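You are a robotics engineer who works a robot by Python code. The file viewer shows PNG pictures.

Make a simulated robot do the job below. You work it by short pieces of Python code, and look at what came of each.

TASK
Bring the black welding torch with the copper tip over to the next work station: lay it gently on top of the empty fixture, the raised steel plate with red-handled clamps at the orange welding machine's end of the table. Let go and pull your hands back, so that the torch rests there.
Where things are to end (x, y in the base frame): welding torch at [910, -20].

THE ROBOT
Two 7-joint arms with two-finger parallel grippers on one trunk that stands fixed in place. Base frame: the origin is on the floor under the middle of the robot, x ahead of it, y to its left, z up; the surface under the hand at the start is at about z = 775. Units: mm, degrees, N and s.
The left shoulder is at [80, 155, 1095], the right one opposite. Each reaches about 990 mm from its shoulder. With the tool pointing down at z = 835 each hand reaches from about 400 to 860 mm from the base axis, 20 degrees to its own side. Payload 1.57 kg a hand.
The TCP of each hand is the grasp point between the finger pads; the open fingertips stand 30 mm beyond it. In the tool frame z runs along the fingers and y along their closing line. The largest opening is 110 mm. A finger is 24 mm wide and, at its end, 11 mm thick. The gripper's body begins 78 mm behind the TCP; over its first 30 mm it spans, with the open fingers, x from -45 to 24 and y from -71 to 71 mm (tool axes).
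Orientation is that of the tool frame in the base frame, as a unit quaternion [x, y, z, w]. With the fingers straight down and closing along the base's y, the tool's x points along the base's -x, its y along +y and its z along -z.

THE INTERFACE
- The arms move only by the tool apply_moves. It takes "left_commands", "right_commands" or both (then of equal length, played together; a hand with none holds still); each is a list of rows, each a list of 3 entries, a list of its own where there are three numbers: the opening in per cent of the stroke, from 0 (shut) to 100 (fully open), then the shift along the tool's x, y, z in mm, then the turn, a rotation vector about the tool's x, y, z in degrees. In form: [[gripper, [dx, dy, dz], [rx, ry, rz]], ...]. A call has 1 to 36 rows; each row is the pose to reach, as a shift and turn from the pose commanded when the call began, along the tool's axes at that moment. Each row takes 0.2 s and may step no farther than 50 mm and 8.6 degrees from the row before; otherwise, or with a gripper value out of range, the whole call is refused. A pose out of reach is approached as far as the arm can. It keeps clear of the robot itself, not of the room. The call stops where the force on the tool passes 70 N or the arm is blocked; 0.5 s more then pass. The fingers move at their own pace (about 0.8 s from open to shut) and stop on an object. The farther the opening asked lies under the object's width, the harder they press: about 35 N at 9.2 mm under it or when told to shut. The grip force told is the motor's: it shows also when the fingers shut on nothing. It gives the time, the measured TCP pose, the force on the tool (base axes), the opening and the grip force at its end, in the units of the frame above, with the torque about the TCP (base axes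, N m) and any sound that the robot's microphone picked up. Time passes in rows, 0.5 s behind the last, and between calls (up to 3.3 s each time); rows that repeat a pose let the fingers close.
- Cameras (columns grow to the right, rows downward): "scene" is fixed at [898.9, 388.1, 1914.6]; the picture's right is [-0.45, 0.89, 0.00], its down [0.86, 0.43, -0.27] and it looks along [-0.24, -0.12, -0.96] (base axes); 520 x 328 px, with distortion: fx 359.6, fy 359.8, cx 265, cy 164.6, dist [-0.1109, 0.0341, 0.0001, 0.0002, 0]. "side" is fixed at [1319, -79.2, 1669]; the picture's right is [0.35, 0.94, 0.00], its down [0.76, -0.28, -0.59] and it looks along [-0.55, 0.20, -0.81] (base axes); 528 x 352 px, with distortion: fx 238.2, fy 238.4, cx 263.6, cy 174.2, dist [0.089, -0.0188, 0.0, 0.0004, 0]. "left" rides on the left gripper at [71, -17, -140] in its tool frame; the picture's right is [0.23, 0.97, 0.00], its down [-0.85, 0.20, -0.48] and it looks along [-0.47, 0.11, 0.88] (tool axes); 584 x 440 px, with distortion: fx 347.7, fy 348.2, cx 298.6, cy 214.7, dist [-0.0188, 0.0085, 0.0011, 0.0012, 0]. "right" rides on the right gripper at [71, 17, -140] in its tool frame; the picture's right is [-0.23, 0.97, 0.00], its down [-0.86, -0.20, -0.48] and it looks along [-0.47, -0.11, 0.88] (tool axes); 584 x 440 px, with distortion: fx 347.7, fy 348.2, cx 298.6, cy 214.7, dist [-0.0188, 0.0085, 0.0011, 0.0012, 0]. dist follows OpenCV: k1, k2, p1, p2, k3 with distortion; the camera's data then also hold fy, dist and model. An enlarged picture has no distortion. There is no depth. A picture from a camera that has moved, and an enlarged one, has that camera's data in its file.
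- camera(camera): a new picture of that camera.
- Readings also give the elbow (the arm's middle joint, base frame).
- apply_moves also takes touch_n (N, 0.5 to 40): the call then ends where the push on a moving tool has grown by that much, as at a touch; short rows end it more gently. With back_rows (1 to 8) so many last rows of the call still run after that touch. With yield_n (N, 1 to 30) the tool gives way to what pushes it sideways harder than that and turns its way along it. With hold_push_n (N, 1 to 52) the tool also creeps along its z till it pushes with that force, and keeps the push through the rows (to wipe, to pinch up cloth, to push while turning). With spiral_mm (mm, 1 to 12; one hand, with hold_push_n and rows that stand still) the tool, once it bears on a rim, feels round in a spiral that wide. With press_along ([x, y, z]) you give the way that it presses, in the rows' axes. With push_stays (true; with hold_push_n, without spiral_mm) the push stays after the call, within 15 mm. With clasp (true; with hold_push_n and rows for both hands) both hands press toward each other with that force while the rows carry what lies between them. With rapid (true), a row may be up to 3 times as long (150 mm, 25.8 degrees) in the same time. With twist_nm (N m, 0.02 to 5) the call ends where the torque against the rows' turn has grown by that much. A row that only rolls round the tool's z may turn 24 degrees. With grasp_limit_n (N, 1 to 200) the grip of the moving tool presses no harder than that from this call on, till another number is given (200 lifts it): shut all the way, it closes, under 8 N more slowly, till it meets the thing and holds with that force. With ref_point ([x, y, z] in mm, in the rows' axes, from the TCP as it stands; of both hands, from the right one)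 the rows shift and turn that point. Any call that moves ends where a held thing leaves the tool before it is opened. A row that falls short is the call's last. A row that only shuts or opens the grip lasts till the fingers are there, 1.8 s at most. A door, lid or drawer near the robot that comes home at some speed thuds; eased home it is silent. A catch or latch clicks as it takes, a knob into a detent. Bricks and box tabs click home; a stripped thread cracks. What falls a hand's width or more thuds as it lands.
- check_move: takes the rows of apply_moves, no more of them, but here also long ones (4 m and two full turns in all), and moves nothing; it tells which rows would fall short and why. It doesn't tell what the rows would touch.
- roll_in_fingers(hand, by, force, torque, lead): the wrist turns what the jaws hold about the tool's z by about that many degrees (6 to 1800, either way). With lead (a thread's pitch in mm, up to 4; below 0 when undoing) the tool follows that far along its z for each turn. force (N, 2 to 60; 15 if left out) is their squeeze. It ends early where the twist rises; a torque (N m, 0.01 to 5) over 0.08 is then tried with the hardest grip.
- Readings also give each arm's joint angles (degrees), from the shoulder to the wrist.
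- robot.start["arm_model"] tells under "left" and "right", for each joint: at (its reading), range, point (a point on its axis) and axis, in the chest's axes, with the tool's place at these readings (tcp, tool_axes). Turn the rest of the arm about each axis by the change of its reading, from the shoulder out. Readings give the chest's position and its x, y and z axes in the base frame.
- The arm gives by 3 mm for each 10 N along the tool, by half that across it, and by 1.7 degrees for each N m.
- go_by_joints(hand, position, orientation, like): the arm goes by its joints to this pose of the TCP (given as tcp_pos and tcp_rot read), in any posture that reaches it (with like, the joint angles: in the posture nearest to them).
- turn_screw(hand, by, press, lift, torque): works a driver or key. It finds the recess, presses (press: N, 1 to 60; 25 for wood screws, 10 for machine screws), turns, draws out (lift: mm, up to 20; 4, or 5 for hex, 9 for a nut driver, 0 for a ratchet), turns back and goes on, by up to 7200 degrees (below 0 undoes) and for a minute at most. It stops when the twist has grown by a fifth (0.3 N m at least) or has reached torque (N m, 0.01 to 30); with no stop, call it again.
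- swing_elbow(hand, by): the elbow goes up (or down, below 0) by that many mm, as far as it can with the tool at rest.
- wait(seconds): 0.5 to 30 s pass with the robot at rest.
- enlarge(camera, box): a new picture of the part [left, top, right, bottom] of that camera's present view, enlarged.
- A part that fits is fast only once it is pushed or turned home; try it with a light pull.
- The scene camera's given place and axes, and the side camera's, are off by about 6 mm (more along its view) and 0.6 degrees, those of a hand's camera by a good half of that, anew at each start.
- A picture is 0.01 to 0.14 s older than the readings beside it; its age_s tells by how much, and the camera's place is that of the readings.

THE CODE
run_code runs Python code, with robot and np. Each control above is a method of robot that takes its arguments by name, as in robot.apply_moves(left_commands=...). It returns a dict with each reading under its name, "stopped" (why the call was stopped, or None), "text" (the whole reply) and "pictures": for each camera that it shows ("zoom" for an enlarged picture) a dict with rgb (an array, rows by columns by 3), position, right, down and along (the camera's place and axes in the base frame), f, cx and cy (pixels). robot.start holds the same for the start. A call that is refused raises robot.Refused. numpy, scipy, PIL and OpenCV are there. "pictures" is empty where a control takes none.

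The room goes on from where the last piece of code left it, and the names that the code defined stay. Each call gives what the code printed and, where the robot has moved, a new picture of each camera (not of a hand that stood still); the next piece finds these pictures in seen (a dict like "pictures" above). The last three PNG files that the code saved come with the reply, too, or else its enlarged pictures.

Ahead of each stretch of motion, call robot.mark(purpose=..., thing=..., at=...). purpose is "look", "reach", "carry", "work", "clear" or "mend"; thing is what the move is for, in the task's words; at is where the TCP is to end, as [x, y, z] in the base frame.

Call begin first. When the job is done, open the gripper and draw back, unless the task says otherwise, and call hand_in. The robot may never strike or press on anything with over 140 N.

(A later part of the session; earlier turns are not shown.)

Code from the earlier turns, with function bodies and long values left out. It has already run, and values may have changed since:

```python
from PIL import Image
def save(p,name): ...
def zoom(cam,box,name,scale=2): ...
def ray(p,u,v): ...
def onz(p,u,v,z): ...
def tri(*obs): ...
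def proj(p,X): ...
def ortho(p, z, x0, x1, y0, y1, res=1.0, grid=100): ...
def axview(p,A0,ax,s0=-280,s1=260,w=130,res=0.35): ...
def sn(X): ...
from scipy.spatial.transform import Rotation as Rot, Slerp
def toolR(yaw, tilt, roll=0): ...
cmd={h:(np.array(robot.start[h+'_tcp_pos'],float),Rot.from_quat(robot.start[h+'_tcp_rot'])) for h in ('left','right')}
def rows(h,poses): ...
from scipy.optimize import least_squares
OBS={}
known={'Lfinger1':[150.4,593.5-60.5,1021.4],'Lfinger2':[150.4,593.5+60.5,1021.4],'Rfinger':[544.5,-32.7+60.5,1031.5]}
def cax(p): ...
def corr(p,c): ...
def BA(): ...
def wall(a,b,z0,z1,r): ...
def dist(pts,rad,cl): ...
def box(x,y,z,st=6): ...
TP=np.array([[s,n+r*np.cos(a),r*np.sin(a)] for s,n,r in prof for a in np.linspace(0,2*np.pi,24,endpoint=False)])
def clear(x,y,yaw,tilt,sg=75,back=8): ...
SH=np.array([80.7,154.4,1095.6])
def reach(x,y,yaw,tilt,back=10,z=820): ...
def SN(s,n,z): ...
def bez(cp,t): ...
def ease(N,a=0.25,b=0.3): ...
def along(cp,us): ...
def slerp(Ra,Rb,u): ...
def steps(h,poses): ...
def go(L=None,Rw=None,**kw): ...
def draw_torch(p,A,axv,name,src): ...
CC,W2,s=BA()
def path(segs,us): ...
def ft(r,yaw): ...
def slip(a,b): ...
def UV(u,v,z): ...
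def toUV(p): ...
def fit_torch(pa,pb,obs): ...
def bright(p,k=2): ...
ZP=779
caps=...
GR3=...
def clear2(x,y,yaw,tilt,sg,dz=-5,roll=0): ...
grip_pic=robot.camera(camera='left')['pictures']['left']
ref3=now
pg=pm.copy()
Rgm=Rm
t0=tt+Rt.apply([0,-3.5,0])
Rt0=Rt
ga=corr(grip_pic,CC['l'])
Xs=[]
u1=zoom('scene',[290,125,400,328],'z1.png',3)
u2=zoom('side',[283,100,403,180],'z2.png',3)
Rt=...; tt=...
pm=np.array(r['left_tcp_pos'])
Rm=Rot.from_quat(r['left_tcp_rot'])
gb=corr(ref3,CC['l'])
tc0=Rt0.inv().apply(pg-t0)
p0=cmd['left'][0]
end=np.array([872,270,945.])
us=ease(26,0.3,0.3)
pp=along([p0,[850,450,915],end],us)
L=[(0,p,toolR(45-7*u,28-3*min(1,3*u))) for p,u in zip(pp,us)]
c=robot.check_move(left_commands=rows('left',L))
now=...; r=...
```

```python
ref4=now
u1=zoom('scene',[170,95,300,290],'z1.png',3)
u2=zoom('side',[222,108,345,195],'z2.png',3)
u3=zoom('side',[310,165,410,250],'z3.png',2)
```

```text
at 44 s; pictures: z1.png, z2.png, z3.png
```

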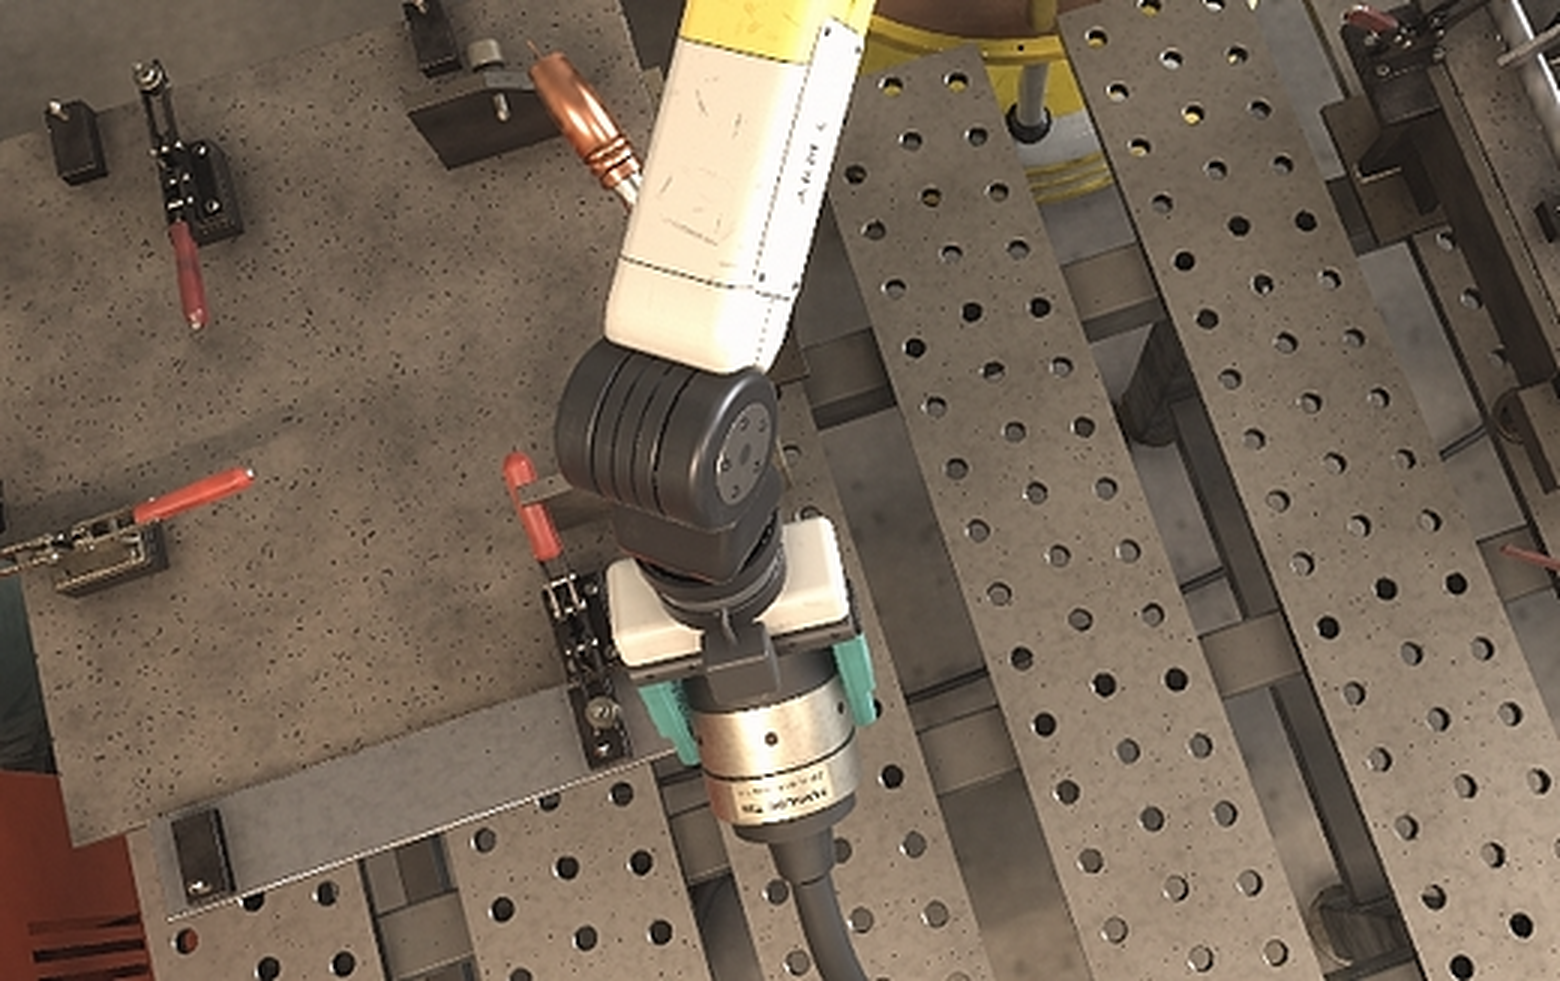

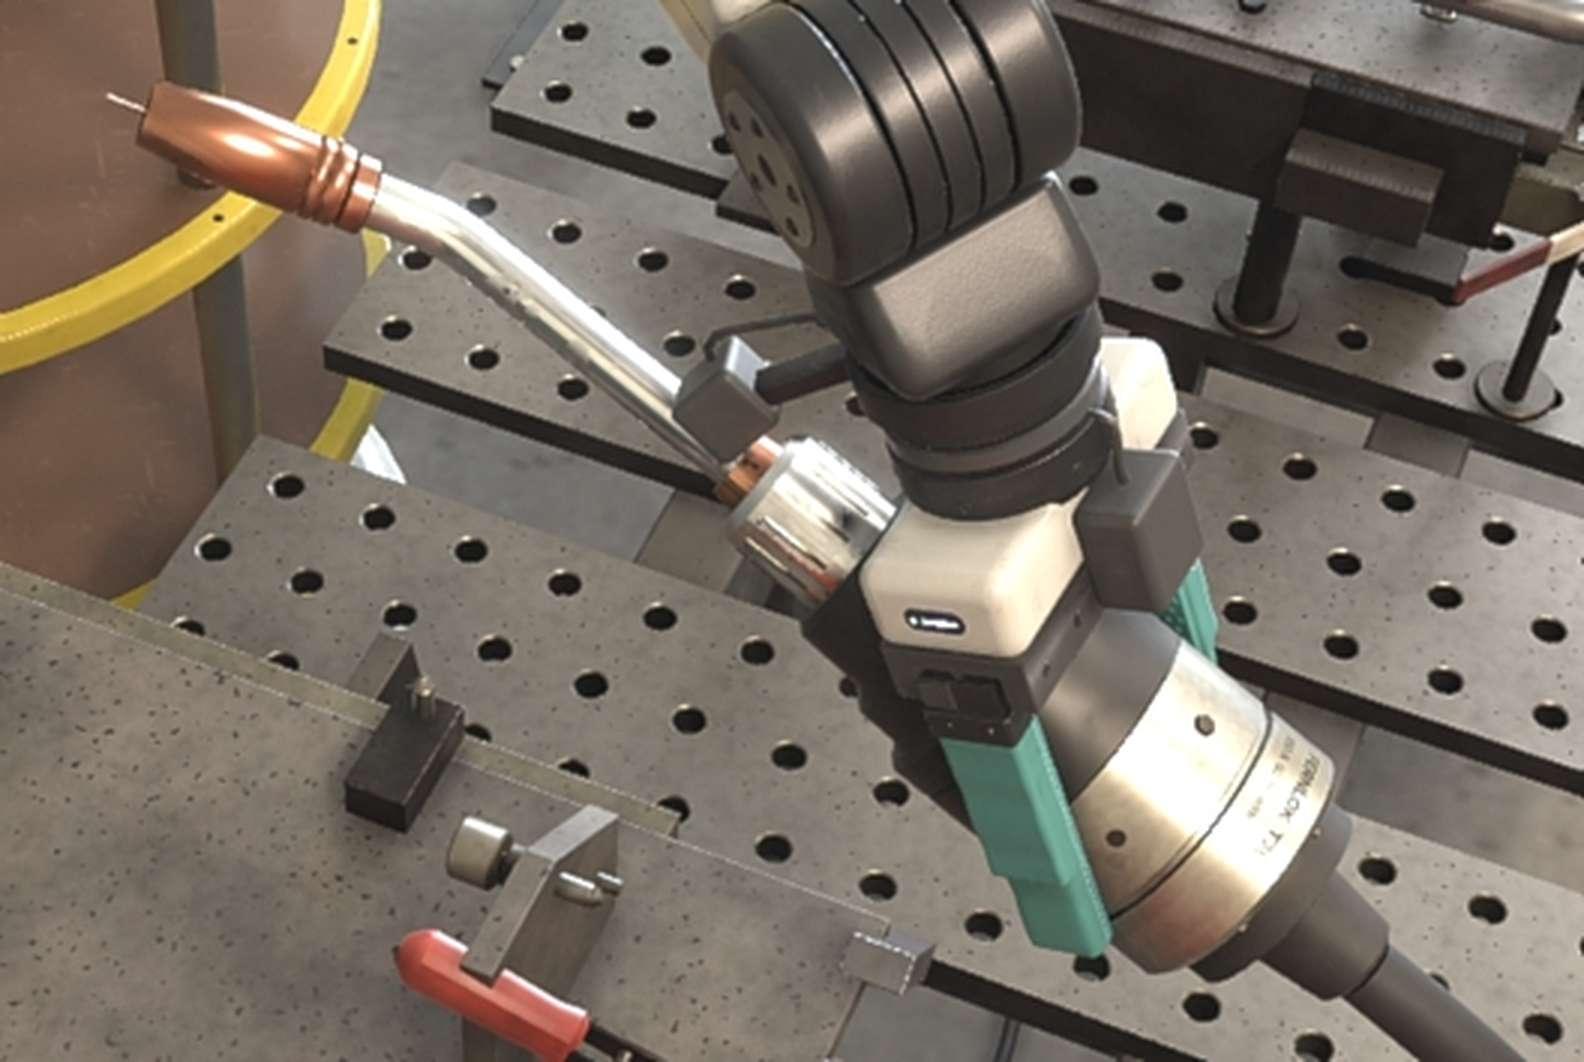

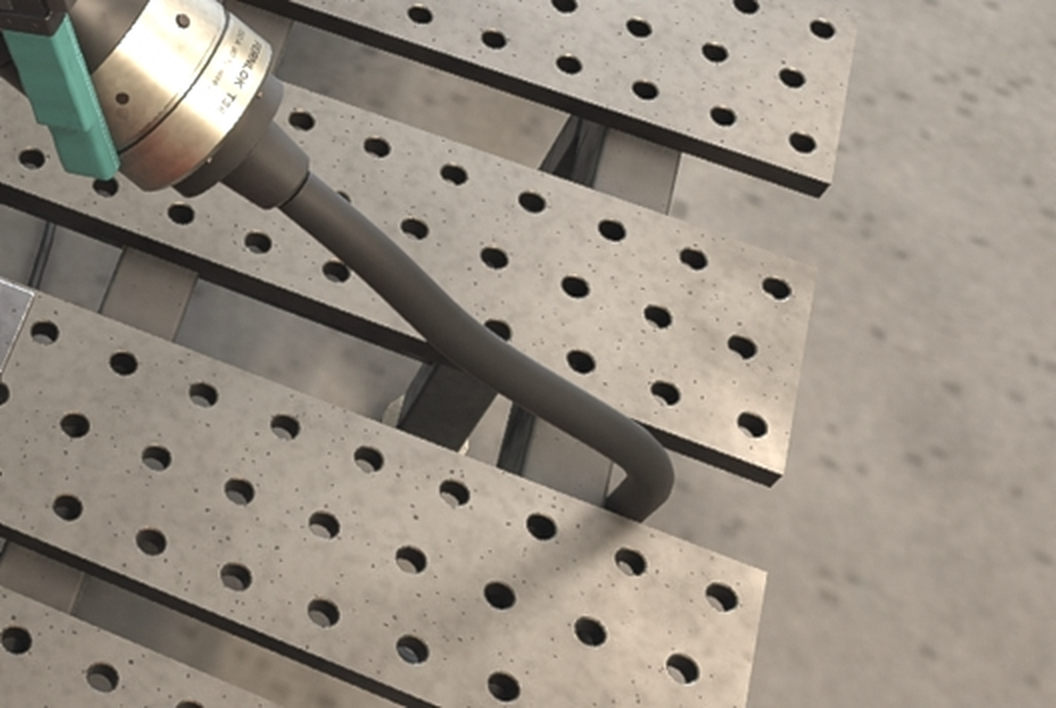

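```python
tt,Rt=fit_torch(u1,u2,{'screw1':((770,738),(1204,723)),'screw2':((700,740),(1114,837)),'wire':((531,42),(108,95)),'cable':((808,875),(1365,968))})
pm=np.array(r['left_tcp_pos']);Rm=Rot.from_quat(r['left_tcp_rot'])
print('TCP in torch',Rt.inv().apply(pm-tt).round(1),'rel tilt',np.degrees(np.arcsin(Rt.inv().apply(Rm.apply([0,0,1]))[0])), 'tool y in torch',Rt.inv().apply(Rm.apply([0,1,0])).round(3))
for s_,r_ in [(2,29),(25,29),(30,36),(48,43),(52,43)]: print(s_,r_,Rm.inv().apply(Rt.apply([s_,0,r_])+tt-pm).round(1))
gb=corr(ref4,CC['l']);gb['scale']=2
for pitch in (9,10,11,12,13):
    Rt_=Rm*Rgm.inv()*Rt0*Rot.from_euler('y',pitch,degrees=True)
    f=lambda x: np.concatenate([proj(gb,pm+Rt_.apply(X-[x[0],tc0[1],x[1]]))[0]-b for X,b in zip(Xs,[(838,328)])])
    s_=least_squares(f,[105,0]);print(pitch,s_.x.round(1),s_.fun.round(1))
print('tool F',Rm.inv().apply(r['left_force']).round(1),'T',Rm.inv().apply(r['left_torque']).round(2))
a=zoom('side',[250,180,430,352],'z1.png',3)
b=zoom('scene',[170,220,380,328],'z2.png',2)
print(toUV(onz(corr(u3,CC['sd']),630,515,596)))
```

```text
screw1 [887.8 282.9 982.5] [0.4, 0.4]
screw2 [904.6 248.3 963.2] [0.1, 0.1]
wire [ 641.6   29.7 1100. ] [0.6, 0.6]
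cable [942.  326.6 903.4] [0.1, 0.1]
yaw,pitch,roll [39.7 24.9 -0.1] origin [798.8 209.1 989.4] res [1.2 2.3 1.1 2.4]
TCP in torch [104.3   1.3  -0.7] rel tilt 48.927044754421544 tool y in torch [0.005 1.    0.017]
2 29 [ 44.8  -1.3 -96.6]
25 29 [ 29.7  -1.2 -79.2]
30 36 [ 21.1  -1.  -80.1]
48 43 [  4.   -0.8 -71.1]
52 43 [  1.4  -0.8 -68.1]
9 [96.  -0.4] [ 0. -0.]
10 [96.4  1.4] [ 0. -0.]
11 [96.7  3.2] [-0. -0.]
12 [97.  5.] [0. 0.]
13 [97.2  6.7] [0. 0.]
tool F [ 6.9  2.5 21. ] T [-0.56  0.38 -0.36]
[1141. -351.  596.]
at 44 s; pictures: z1.png, z2.png
```

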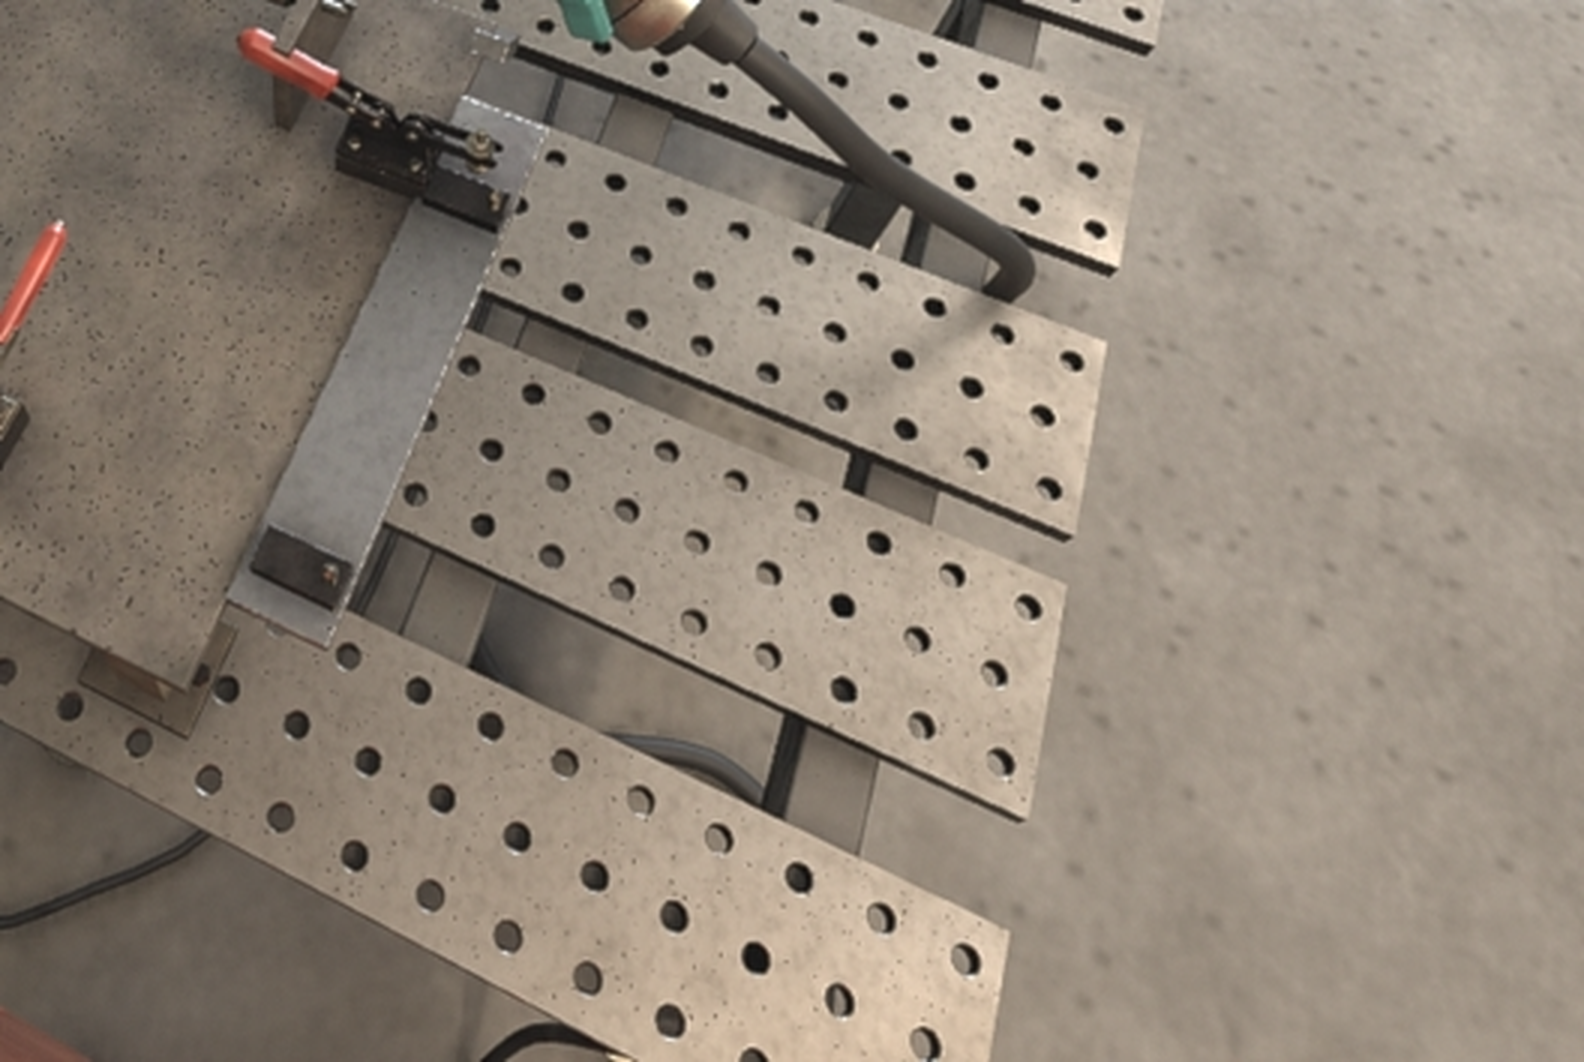

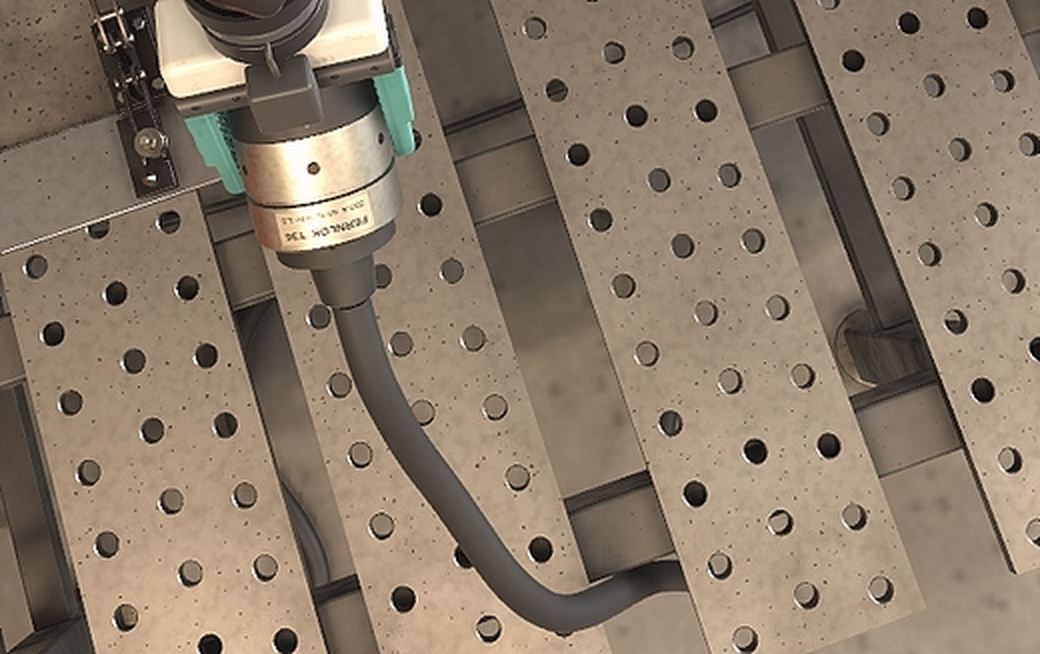

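```python
REL=49
def torchR(yaw,pitch,roll): return Rot.from_euler('ZYX',[yaw,pitch,roll],degrees=True)
def handR(yaw,pitch,roll): return torchR(yaw,pitch,roll)*toolR(0,REL)
TPb=TP[TP[:,0]<270]
def clear3(p,yaw,pitch,roll,seat=(102,0,1)):
    g=handR(yaw,pitch,roll).apply(GR3)+p; t=torchR(yaw,pitch,roll).apply(TPb-seat)+p
    o={k:(round(dist(g,0,v)),round(dist(t,0,v))) for k,v in caps.items()}; o['plate']=(round(g[:,2].min()-ZP),round(t[TPb[:,0]<205,2].min()-ZP)); return o
p0=cmd['left'][0]
end=np.array([897,30,940.])
us=ease(30,0.1,0.1)
pp=along([p0,[903,170,946],end],us)
def sm(x): x=min(1,max(0,x)); return x*x*(3-2*x)
ang=[(38+9*sm(u/0.5),24-3*sm(u),-20*sm(u/0.4)) for u in us]
L=[(0,p,handR(*a)) for p,a in zip(pp,ang)]
print(steps('left',L),[round(np.linalg.norm(p-R.apply([0,0,243])-SH)) for g,p,R in L][::3])
for p,a in list(zip(pp,ang))[2::3]: print(p.round(),clear3(p,*a))
c=robot.check_move(left_commands=rows('left',L));print(c['text'])
```

```text
(np.float64(9.0), np.float64(3.3)) [716, 717, 709, 700, 699, 703, 706, 709, 714, 718]
[876. 257. 945.] {'B': (289, 289), 'A': (339, 332), 'C': (63, 76), 'br1': (315, 222), 'br2': (149, 104), 'D': (304, 318), 'plate': (133, 105)}
[882. 231. 945.] {'B': (271, 262), 'A': (317, 306), 'C': (59, 57), 'br1': (305, 218), 'br2': (147, 94), 'D': (283, 296), 'plate': (127, 105)}
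[888. 205. 945.] {'B': (250, 234), 'A': (294, 278), 'C': (61, 41), 'br1': (290, 213), 'br2': (131, 83), 'D': (265, 276), 'plate': (121, 105)}
[892. 178. 945.] {'B': (229, 207), 'A': (271, 251), 'C': (60, 28), 'br1': (274, 203), 'br2': (110, 72), 'D': (248, 257), 'plate': (117, 105)}
[895. 151. 944.] {'B': (210, 181), 'A': (248, 230), 'C': (47, 22), 'br1': (258, 192), 'br2': (93, 60), 'D': (231, 239), 'plate': (116, 105)}
[897. 124. 943.] {'B': (193, 158), 'A': (227, 209), 'C': (39, 24), 'br1': (243, 182), 'br2': (78, 52), 'D': (215, 222), 'plate': (116, 105)}
[898.  97. 943.] {'B': (169, 134), 'A': (207, 186), 'C': (33, 30), 'br1': (228, 175), 'br2': (61, 50), 'D': (202, 205), 'plate': (115, 105)}
[898.  70. 942.] {'B': (147, 111), 'A': (189, 164), 'C': (33, 39), 'br1': (216, 171), 'br2': (45, 52), 'D': (191, 190), 'plate': (114, 104)}
[897.  43. 941.] {'B': (125, 90), 'A': (174, 144), 'C': (37, 51), 'br1': (206, 171), 'br2': (38, 56), 'D': (184, 178), 'plate': (113, 103)}
[897.  30. 940.] {'B': (114, 81), 'A': (167, 134), 'C': (40, 57), 'br1': (203, 172), 'br2': (41, 60), 'D': (182, 172), 'plate': (112, 103)}
every row is in reach
at 44 s; pictures: scene, side
```

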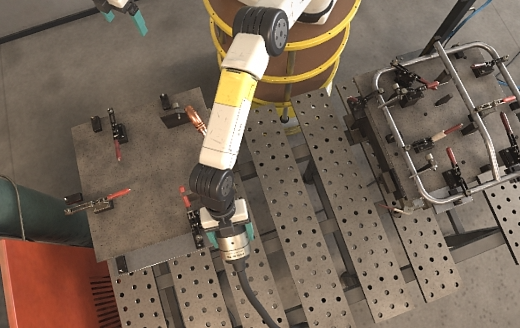

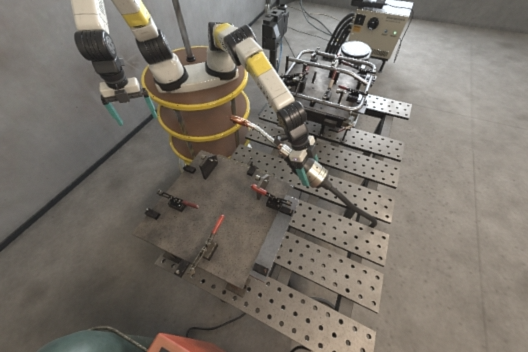

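```python
robot.mark(purpose='carry',thing='welding torch',at=end.round(1).tolist())
r=go(L,touch_n=7); ft(r,47)
pm=np.array(r['left_tcp_pos']);Rm=Rot.from_quat(r['left_tcp_rot'])
print('tool F',Rm.inv().apply(r['left_force']).round(1),'T',Rm.inv().apply(r['left_torque']).round(2))
now=robot.camera(camera='left')['pictures']['left']
Image.fromarray(slip(ref4,now)).save('z1.png')
h1=zoom('scene',[60,80,360,328],'z2.png',2)
h2=zoom('side',[150,110,410,300],'z3.png',2)
```

```text
time: 54.5
left_tcp_pos: [895.3, 33.4, 939.5]
left_tcp_rot: [-0.483, 0.832, -0.022, 0.272]
left_force: [0.4, 7.5, -20.7]
left_torque: [0.42, 0.39, 0.89]
left_opening: 84.1
left_grasp_force: 35.6
left_joint angles: [-26.5, 72.1, -37.3, 41.7, 6.8, 48.0, 74.8]
left_elbow: [431.7, 20.8, 1210.3]
right_tcp_pos: [479.8, -281.6, 1061.0]
right_tcp_rot: [0.0, 1.0, 0.0, -0.001]
right_force: [0.1, -0.4, -0.8]
right_torque: [0.02, 0.02, 0.0]
right_opening: 110.0
right_grasp_force: 0.0
right_joint angles: [2.4, 7.8, -11.7, 114.9, -8.9, 55.4, -9.1]
right_elbow: [170.2, -224.7, 1472.6]
left joints allow a turn about the tool's z of: [260.0, -110.0]
chest position: [85.7, -0.1, 1093.8]
chest axes: [[1.0, 0.0001, -0.0049], [-0.0001, 1.0, 0.0004], [0.0049, -0.0004, 1.0]]
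F(s,n,z) [  5.8   4.8 -20.7] T [ 0.57 -0.04  0.89]
tool F [ 2.7  9.9 19.5] T [-0.86 -0.39 -0.47]
at 54 s; pictures: scene, left, side, z1.png, z2.png, z3.png
```

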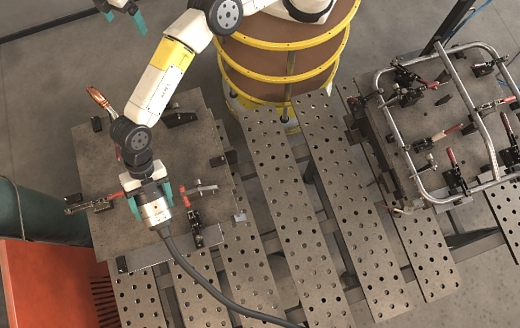

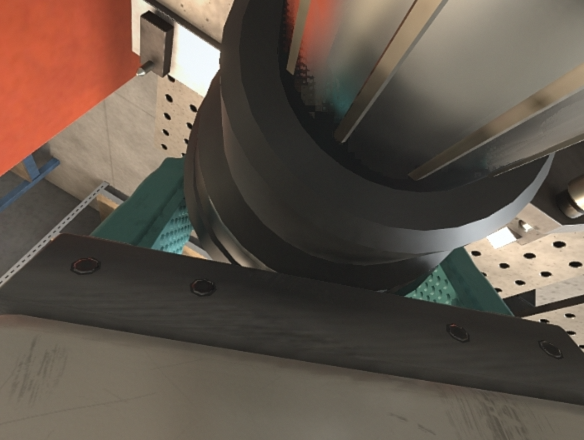

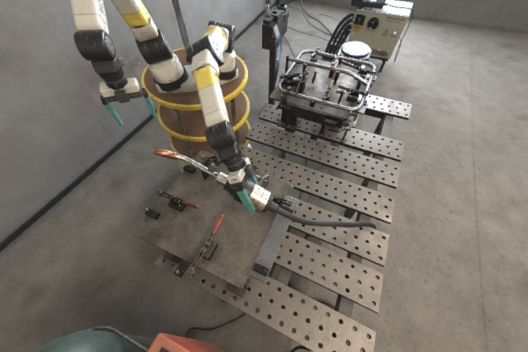

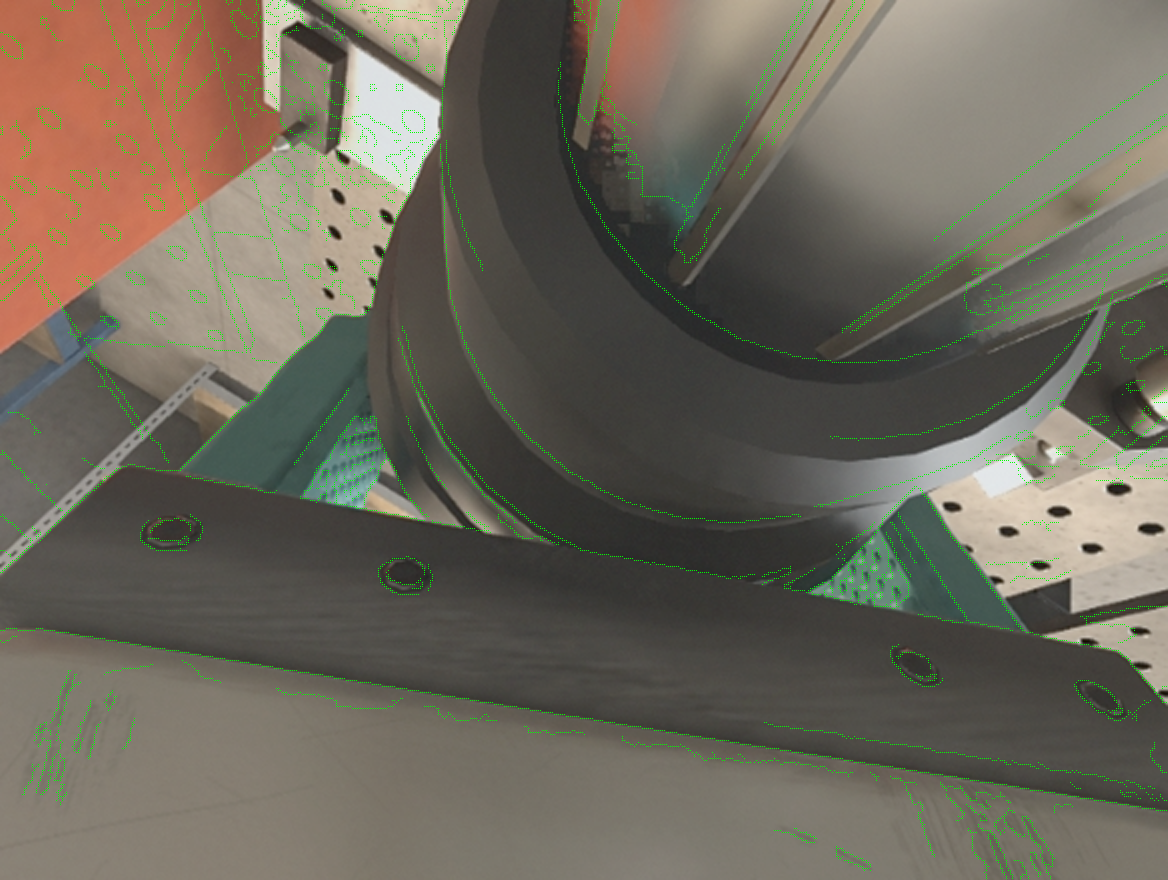

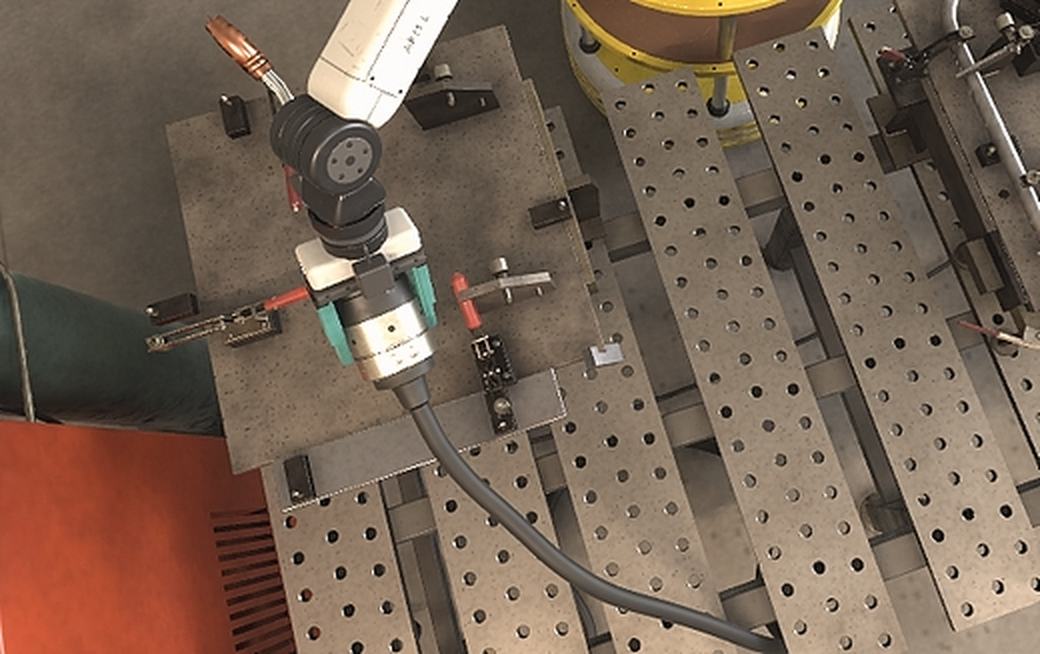

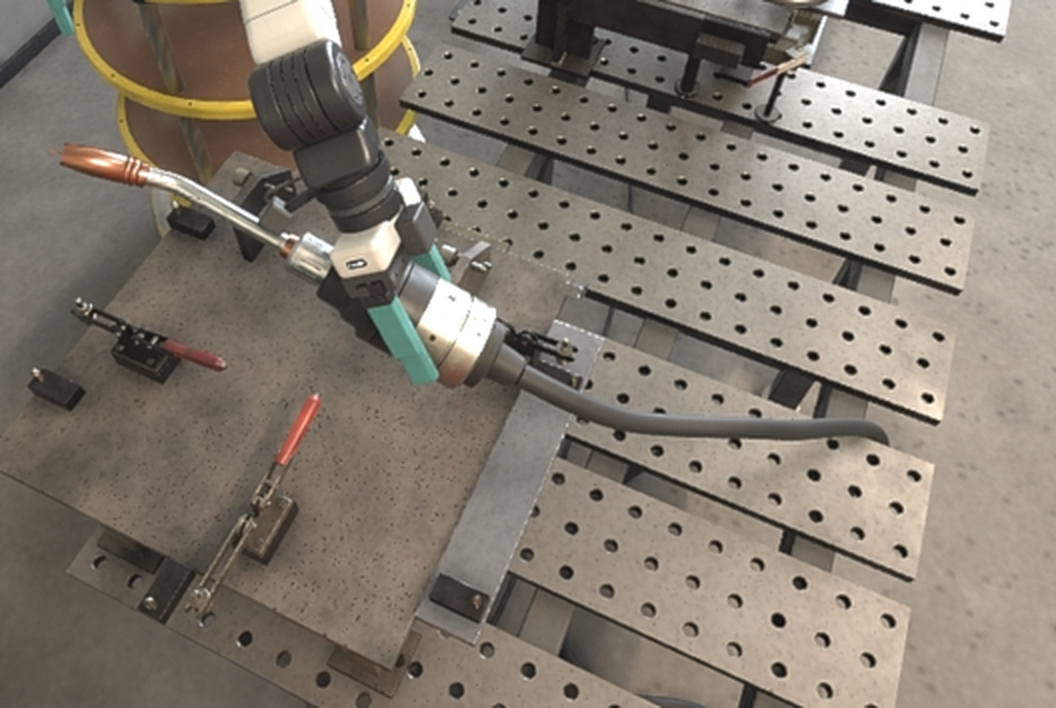

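```python
ref5=now
u1=zoom('scene',[70,75,230,250],'z1.png',3)
u2=zoom('side',[145,135,300,240],'z2.png',3)
out=[]
for tilt in (38,42,46,50):
  for yaw in (28,31,34,37,40):
    for x in (880,890,900,910,920,930,940):
      for y in (-4,2,8,14,20,30):
        rc=reach(x,y,yaw,tilt,0,824)
        if rc>737: continue
        c=clear2(x,y,yaw,tilt,101,dz=1)
        m=min(min(v) for k,v in c.items() if k!='D')
        com=np.array([x,y])-35*np.array([np.cos(np.radians(yaw)),np.sin(np.radians(yaw))])
        out.append((m,round(np.hypot(com[0]-910,com[1]+20)),tilt,yaw,x,y,round(rc),c))
out.sort(key=lambda o:-(o[0]-0.1*o[1]))
for t_ in (38,42,46,50):
    for o in [o for o in out if o[2]==t_][:5]: print(o)
```

```text
(12, 50, 38, 34, 890, 8, 727, {'B': (12, 39), 'A': (62, 86), 'C': (14, 45), 'br1': (98, 24), 'br2': (23, 42), 'D': (127, 110)})
(12, 59, 38, 34, 880, 2, 720, {'B': (12, 40), 'A': (64, 84), 'C': (14, 44), 'br1': (87, 24), 'br2': (22, 41), 'D': (137, 111)})
(11, 57, 38, 40, 880, 8, 731, {'B': (12, 40), 'A': (52, 64), 'C': (11, 35), 'br1': (97, 47), 'br2': (18, 37), 'D': (134, 128)})
(10, 58, 38, 37, 880, 2, 726, {'B': (10, 38), 'A': (56, 77), 'C': (15, 42), 'br1': (92, 38), 'br2': (22, 42), 'D': (135, 120)})
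(10, 58, 38, 37, 880, 8, 724, {'B': (15, 42), 'A': (60, 80), 'C': (10, 37), 'br1': (92, 33), 'br2': (18, 37), 'D': (135, 125)})
(12, 59, 42, 34, 880, 2, 713, {'B': (12, 40), 'A': (58, 84), 'C': (14, 44), 'br1': (80, 24), 'br2': (22, 41), 'D': (136, 111)})
(11, 50, 42, 34, 890, 8, 721, {'B': (11, 39), 'A': (61, 86), 'C': (14, 45), 'br1': (91, 24), 'br2': (23, 42), 'D': (126, 110)})
(11, 57, 42, 40, 880, 8, 726, {'B': (11, 40), 'A': (51, 64), 'C': (12, 35), 'br1': (91, 47), 'br2': (18, 37), 'D': (133, 128)})
(10, 58, 42, 37, 880, 2, 720, {'B': (10, 38), 'A': (55, 77), 'C': (15, 42), 'br1': (85, 38), 'br2': (22, 42), 'D': (134, 120)})
(10, 58, 42, 37, 880, 8, 718, {'B': (15, 42), 'A': (59, 80), 'C': (10, 37), 'br1': (86, 33), 'br2': (18, 37), 'D': (135, 125)})
(12, 59, 46, 34, 880, 2, 708, {'B': (12, 40), 'A': (51, 84), 'C': (14, 44), 'br1': (76, 24), 'br2': (22, 41), 'D': (136, 111)})
(10, 50, 46, 34, 890, 8, 715, {'B': (10, 39), 'A': (57, 86), 'C': (14, 45), 'br1': (87, 24), 'br2': (23, 42), 'D': (126, 110)})
(10, 57, 46, 40, 880, 8, 721, {'B': (10, 40), 'A': (51, 64), 'C': (13, 35), 'br1': (87, 47), 'br2': (18, 37), 'D': (133, 128)})
(10, 58, 46, 37, 880, 2, 716, {'B': (10, 38), 'A': (50, 77), 'C': (16, 42), 'br1': (81, 38), 'br2': (22, 42), 'D': (134, 120)})
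(10, 58, 46, 37, 880, 8, 713, {'B': (14, 42), 'A': (55, 80), 'C': (10, 37), 'br1': (81, 33), 'br2': (18, 37), 'D': (134, 125)})
(12, 58, 50, 37, 880, 8, 710, {'B': (14, 42), 'A': (47, 80), 'C': (12, 37), 'br1': (79, 33), 'br2': (18, 37), 'D': (134, 125)})
(12, 59, 50, 34, 880, 2, 704, {'B': (12, 40), 'A': (44, 84), 'C': (15, 44), 'br1': (73, 24), 'br2': (22, 41), 'D': (135, 111)})
(10, 50, 50, 34, 890, 8, 711, {'B': (10, 39), 'A': (50, 86), 'C': (14, 45), 'br1': (84, 24), 'br2': (23, 42), 'D': (126, 110)})
(10, 57, 50, 40, 880, 8, 718, {'B': (10, 40), 'A': (46, 64), 'C': (14, 35), 'br1': (85, 47), 'br2': (18, 37), 'D': (133, 128)})
(10, 58, 50, 37, 880, 2, 712, {'B': (10, 38), 'A': (42, 77), 'C': (17, 42), 'br1': (79, 38), 'br2': (22, 42), 'D': (134, 120)})
at 54 s; pictures: z1.png, z2.png
```

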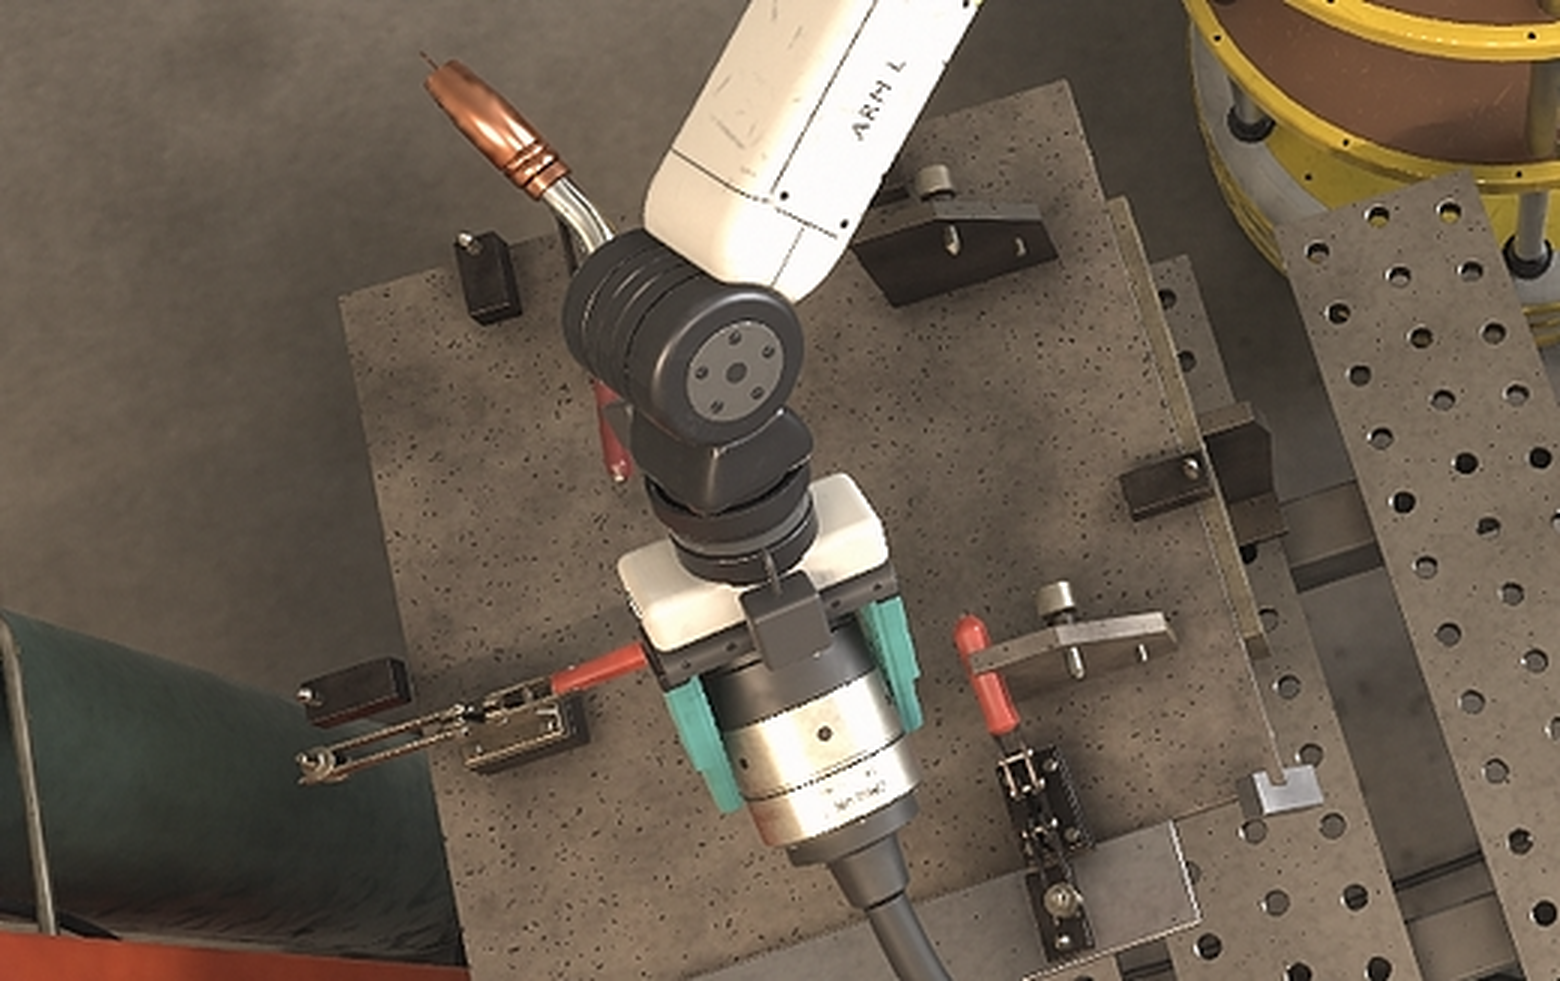

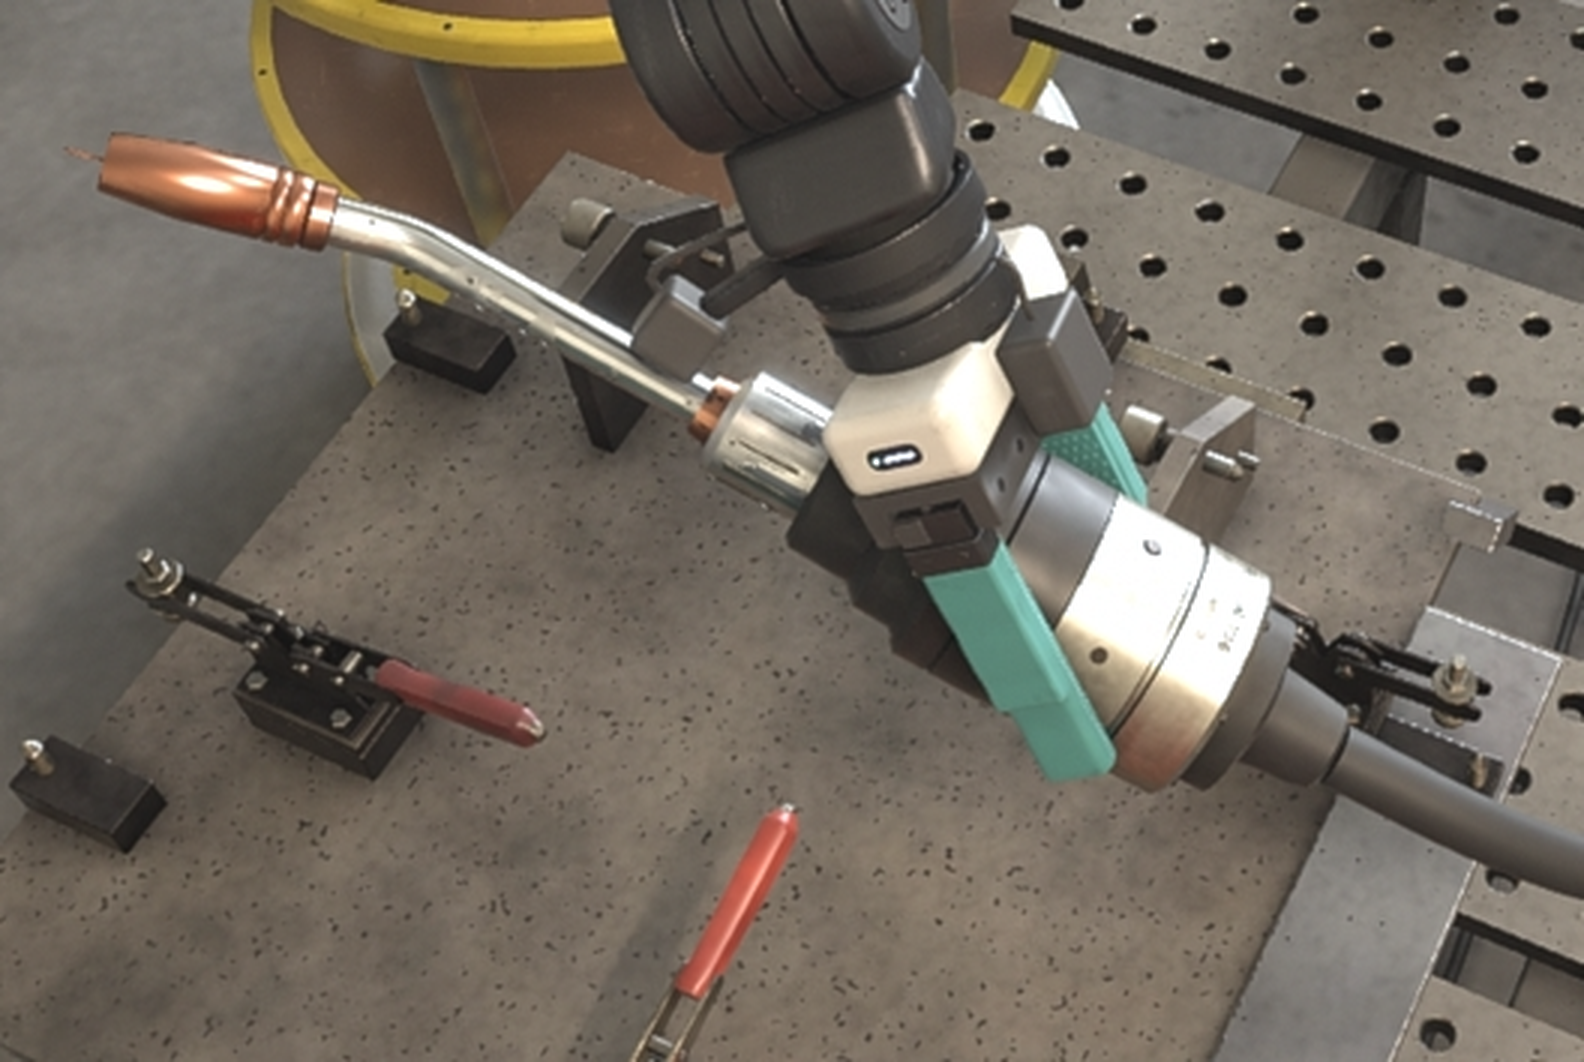

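```python
OBS['LF5']=[('sc',u1,730,808),('sd',u2,1083,773)];known['LF5']=pm+Rm.apply([0,-47.5,30])
print('before',tri((corr(u1,CC['sc']),730,808),(corr(u2,CC['sd']),1083,773)),known['LF5'].round(1))
OBS['pin blockD'].append(('l',ref5,141,73))
CC,W2,s=BA(); print(s.cost)
for k in ['c1','c2','c3','clampB tip','clampC tip','clampA tip','br1 bottom','br2 top','pin blockD','LF5','strip c2']: print(k,W2[k].round(1),np.round(known.get(k,0),1))
tt,Rt=fit_torch(u1,u2,{'screw1':((824,733),(1153,546)),'screw2':((744,764),(1099,654)),'wire':((422,52),(66,150)),'cable':((886,897),(1332,750))})
print('TCP in torch',Rt.inv().apply(pm-tt).round(1),'rel tilt',np.degrees(np.arcsin(Rt.inv().apply(Rm.apply([0,0,1]))[0])), 'tool y in torch',Rt.inv().apply(Rm.apply([0,1,0])).round(3))
print('hand give',(pm-cmd['left'][0]).round(1),(Rm*cmd['left'][1].inv()).as_rotvec(degrees=True).round(1))
u1c=corr(u1,CC['sc']);u2c=corr(u2,CC['sd'])
# gripper outline in tool frame (on the plane y=-71)
for uv in [(880,548),(998,538),(857,495),(975,478),(824,432),(1000,712),(921,574)]:
    o,d=ray(u2c,*uv);o=Rm.inv().apply(o-pm);d=Rm.inv().apply(d)
    print(uv,[(o+d*(yy-o[1])/d[1]).round(0) for yy in (-71,-65,-58)])
print(Rm.inv().apply(tri((u1c,668,687),(u2c,998,538))[0]-pm).round(1))
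```

```text
before (array([949. ,  14.1, 930.1]), [2.5, 2.5]) [947.1  14.9 928.2]
22.727409946601554
c1 [463.  -95.9 779.2] 0
c2 [ 797.1 -429.4  778.8] 0
c3 [1133.9  -93.1  778.3] 0
clampB tip [887.6 -85.3 858.7] 0
clampC tip [807.1  53.9 869. ] 0
clampA tip [ 822.6 -165.5  859.4] 0
br1 bottom [ 646.2 -114.6  779.9] 0
br2 top [831.6  73.7 873.2] 0
pin blockD [ 1.1128e+03 -6.0000e-01  8.0960e+02] 0
LF5 [947.5  13.4 928.7] [947.1  14.9 928.2]
strip c2 [893.2 235.8 784.4] 0
screw1 [897.   55.8 975.9] [0.9, 0.9]
screw2 [927.1  26.2 969.6] [0.5, 0.5]
wire [ 704.5 -241.3 1091.4] [0.9, 0.9]
cable [954.9 101.5 901.1] [0.3, 0.3]
yaw,pitch,roll [ 49.2  22.5 -19.2] origin [831.8 -40.2 979.9] res [0.9 0.8 0.9 1. ]
TCP in torch [ 1.052e+02  0.000e+00 -1.000e-01] rel tilt 50.35820702122156 tool y in torch [0.009 1.    0.009]
hand give [-1.7  3.4 -0.5] [0.8 0.9 1.7]
(880, 548) [array([ 12., -71., -92.]), array([ 16., -65., -88.]), array([ 21., -58., -83.])]
(998, 538) [array([-28., -71., -87.]), array([-24., -65., -83.]), array([-20., -58., -78.])]
(857, 495) [array([   9.,  -71., -112.]), array([  14.,  -65., -108.]), array([  19.,  -58., -104.])]
(975, 478) [array([ -31.,  -71., -109.]), array([ -27.,  -65., -106.]), array([ -23.,  -58., -101.])]
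(824, 432) [array([   8.,  -71., -136.]), array([  13.,  -65., -133.]), array([  18.,  -58., -129.])]
(1000, 712) [array([  3., -71., -20.]), array([  7., -65., -16.]), array([ 12., -58., -10.])]
(921, 574) [array([  3., -71., -79.]), array([  7., -65., -75.]), array([ 12., -58., -70.])]
[-18.8 -57.6 -78.6]
at 54 s; pictures: none, as the robot has not moved
```

```python
GR3=np.vstack([box((-12,12),(42,57),(-8,30),4),box((-12,12),(-57,-42),(-8,30),4),box((-13,13),(42,62),(-90,-8),4),box((-13,13),(-62,-42),(-90,-8),4),box((-21,21),(-62,62),(-104,-78),4),box((-23,23),(-66,66),(-138,-104),4),box((62,94),(-33,-1),(-168,-136))])
out=[]
for tilt in (50,):
  for yaw in (29,31,33,35,37):
    for x in (885,895,905,915,925):
      for y in (0,4,8,12,16,20,26,32):
        rc=reach(x,y,yaw,tilt,0,822)
        if rc>737: continue
        c=clear2(x,y,yaw,tilt,105,dz=0)
        m=min(min(v) for k,v in c.items() if k!='D')
        com=np.array([x,y])-40*np.array([np.cos(np.radians(yaw)),np.sin(np.radians(yaw))])
        out.append((m,round(np.hypot(com[0]-910,com[1]+20)),tilt,yaw,x,y,round(rc),c))
out.sort(key=lambda o:-(o[0]-0.1*o[1]))
for x in (885,895,905,915,925):
    for o in [o for o in out if o[4]==x][:3]: print(o)
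```

```text
(12, 57, 50, 37, 885, 8, 714, {'B': (12, 39), 'A': (51, 78), 'C': (14, 40), 'br1': (89, 36), 'br2': (21, 40), 'D': (129, 122)})
(12, 58, 50, 35, 885, 8, 709, {'B': (14, 41), 'A': (52, 86), 'C': (12, 41), 'br1': (86, 26), 'br2': (20, 39), 'D': (130, 116)})
(12, 59, 50, 33, 885, 4, 705, {'B': (12, 40), 'A': (50, 85), 'C': (14, 46), 'br1': (83, 20), 'br2': (23, 42), 'D': (131, 106)})
(13, 50, 50, 33, 895, 12, 712, {'B': (13, 41), 'A': (58, 89), 'C': (13, 44), 'br1': (94, 19), 'br2': (22, 41), 'D': (121, 108)})
(12, 48, 50, 37, 895, 16, 721, {'B': (12, 41), 'A': (59, 74), 'C': (13, 39), 'br1': (100, 35), 'br2': (20, 39), 'D': (120, 118)})
(12, 50, 50, 31, 895, 8, 708, {'B': (12, 39), 'A': (56, 90), 'C': (15, 46), 'br1': (91, 12), 'br2': (24, 43), 'D': (122, 98)})
(13, 42, 50, 31, 905, 16, 715, {'B': (14, 42), 'A': (64, 93), 'C': (13, 45), 'br1': (103, 15), 'br2': (23, 42), 'D': (113, 100)})
(12, 41, 50, 35, 905, 20, 723, {'B': (12, 42), 'A': (64, 79), 'C': (14, 43), 'br1': (108, 31), 'br2': (22, 41), 'D': (112, 109)})
(12, 43, 50, 33, 905, 20, 718, {'B': (15, 44), 'A': (66, 91), 'C': (12, 43), 'br1': (106, 21), 'br2': (21, 40), 'D': (112, 108)})
(12, 35, 50, 31, 915, 20, 723, {'B': (12, 43), 'A': (70, 94), 'C': (15, 47), 'br1': (113, 20), 'br2': (24, 44), 'D': (103, 98)})
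(12, 36, 50, 35, 915, 26, 731, {'B': (12, 46), 'A': (63, 74), 'C': (15, 43), 'br1': (119, 35), 'br2': (23, 42), 'D': (103, 104)})
(12, 37, 50, 33, 915, 26, 726, {'B': (14, 48), 'A': (70, 86), 'C': (12, 44), 'br1': (117, 26), 'br2': (21, 40), 'D': (104, 102)})
(13, 32, 50, 31, 925, 26, 730, {'B': (13, 47), 'A': (71, 90), 'C': (14, 48), 'br1': (125, 24), 'br2': (24, 44), 'D': (95, 93)})
(12, 35, 50, 33, 925, 32, 733, {'B': (13, 50), 'A': (69, 82), 'C': (12, 44), 'br1': (128, 30), 'br2': (21, 41), 'D': (96, 98)})
(10, 29, 50, 29, 925, 20, 727, {'B': (10, 44), 'A': (72, 97), 'C': (16, 51), 'br1': (122, 17), 'br2': (27, 47), 'D': (95, 88)})
at 54 s; pictures: none, as the robot has not moved
```

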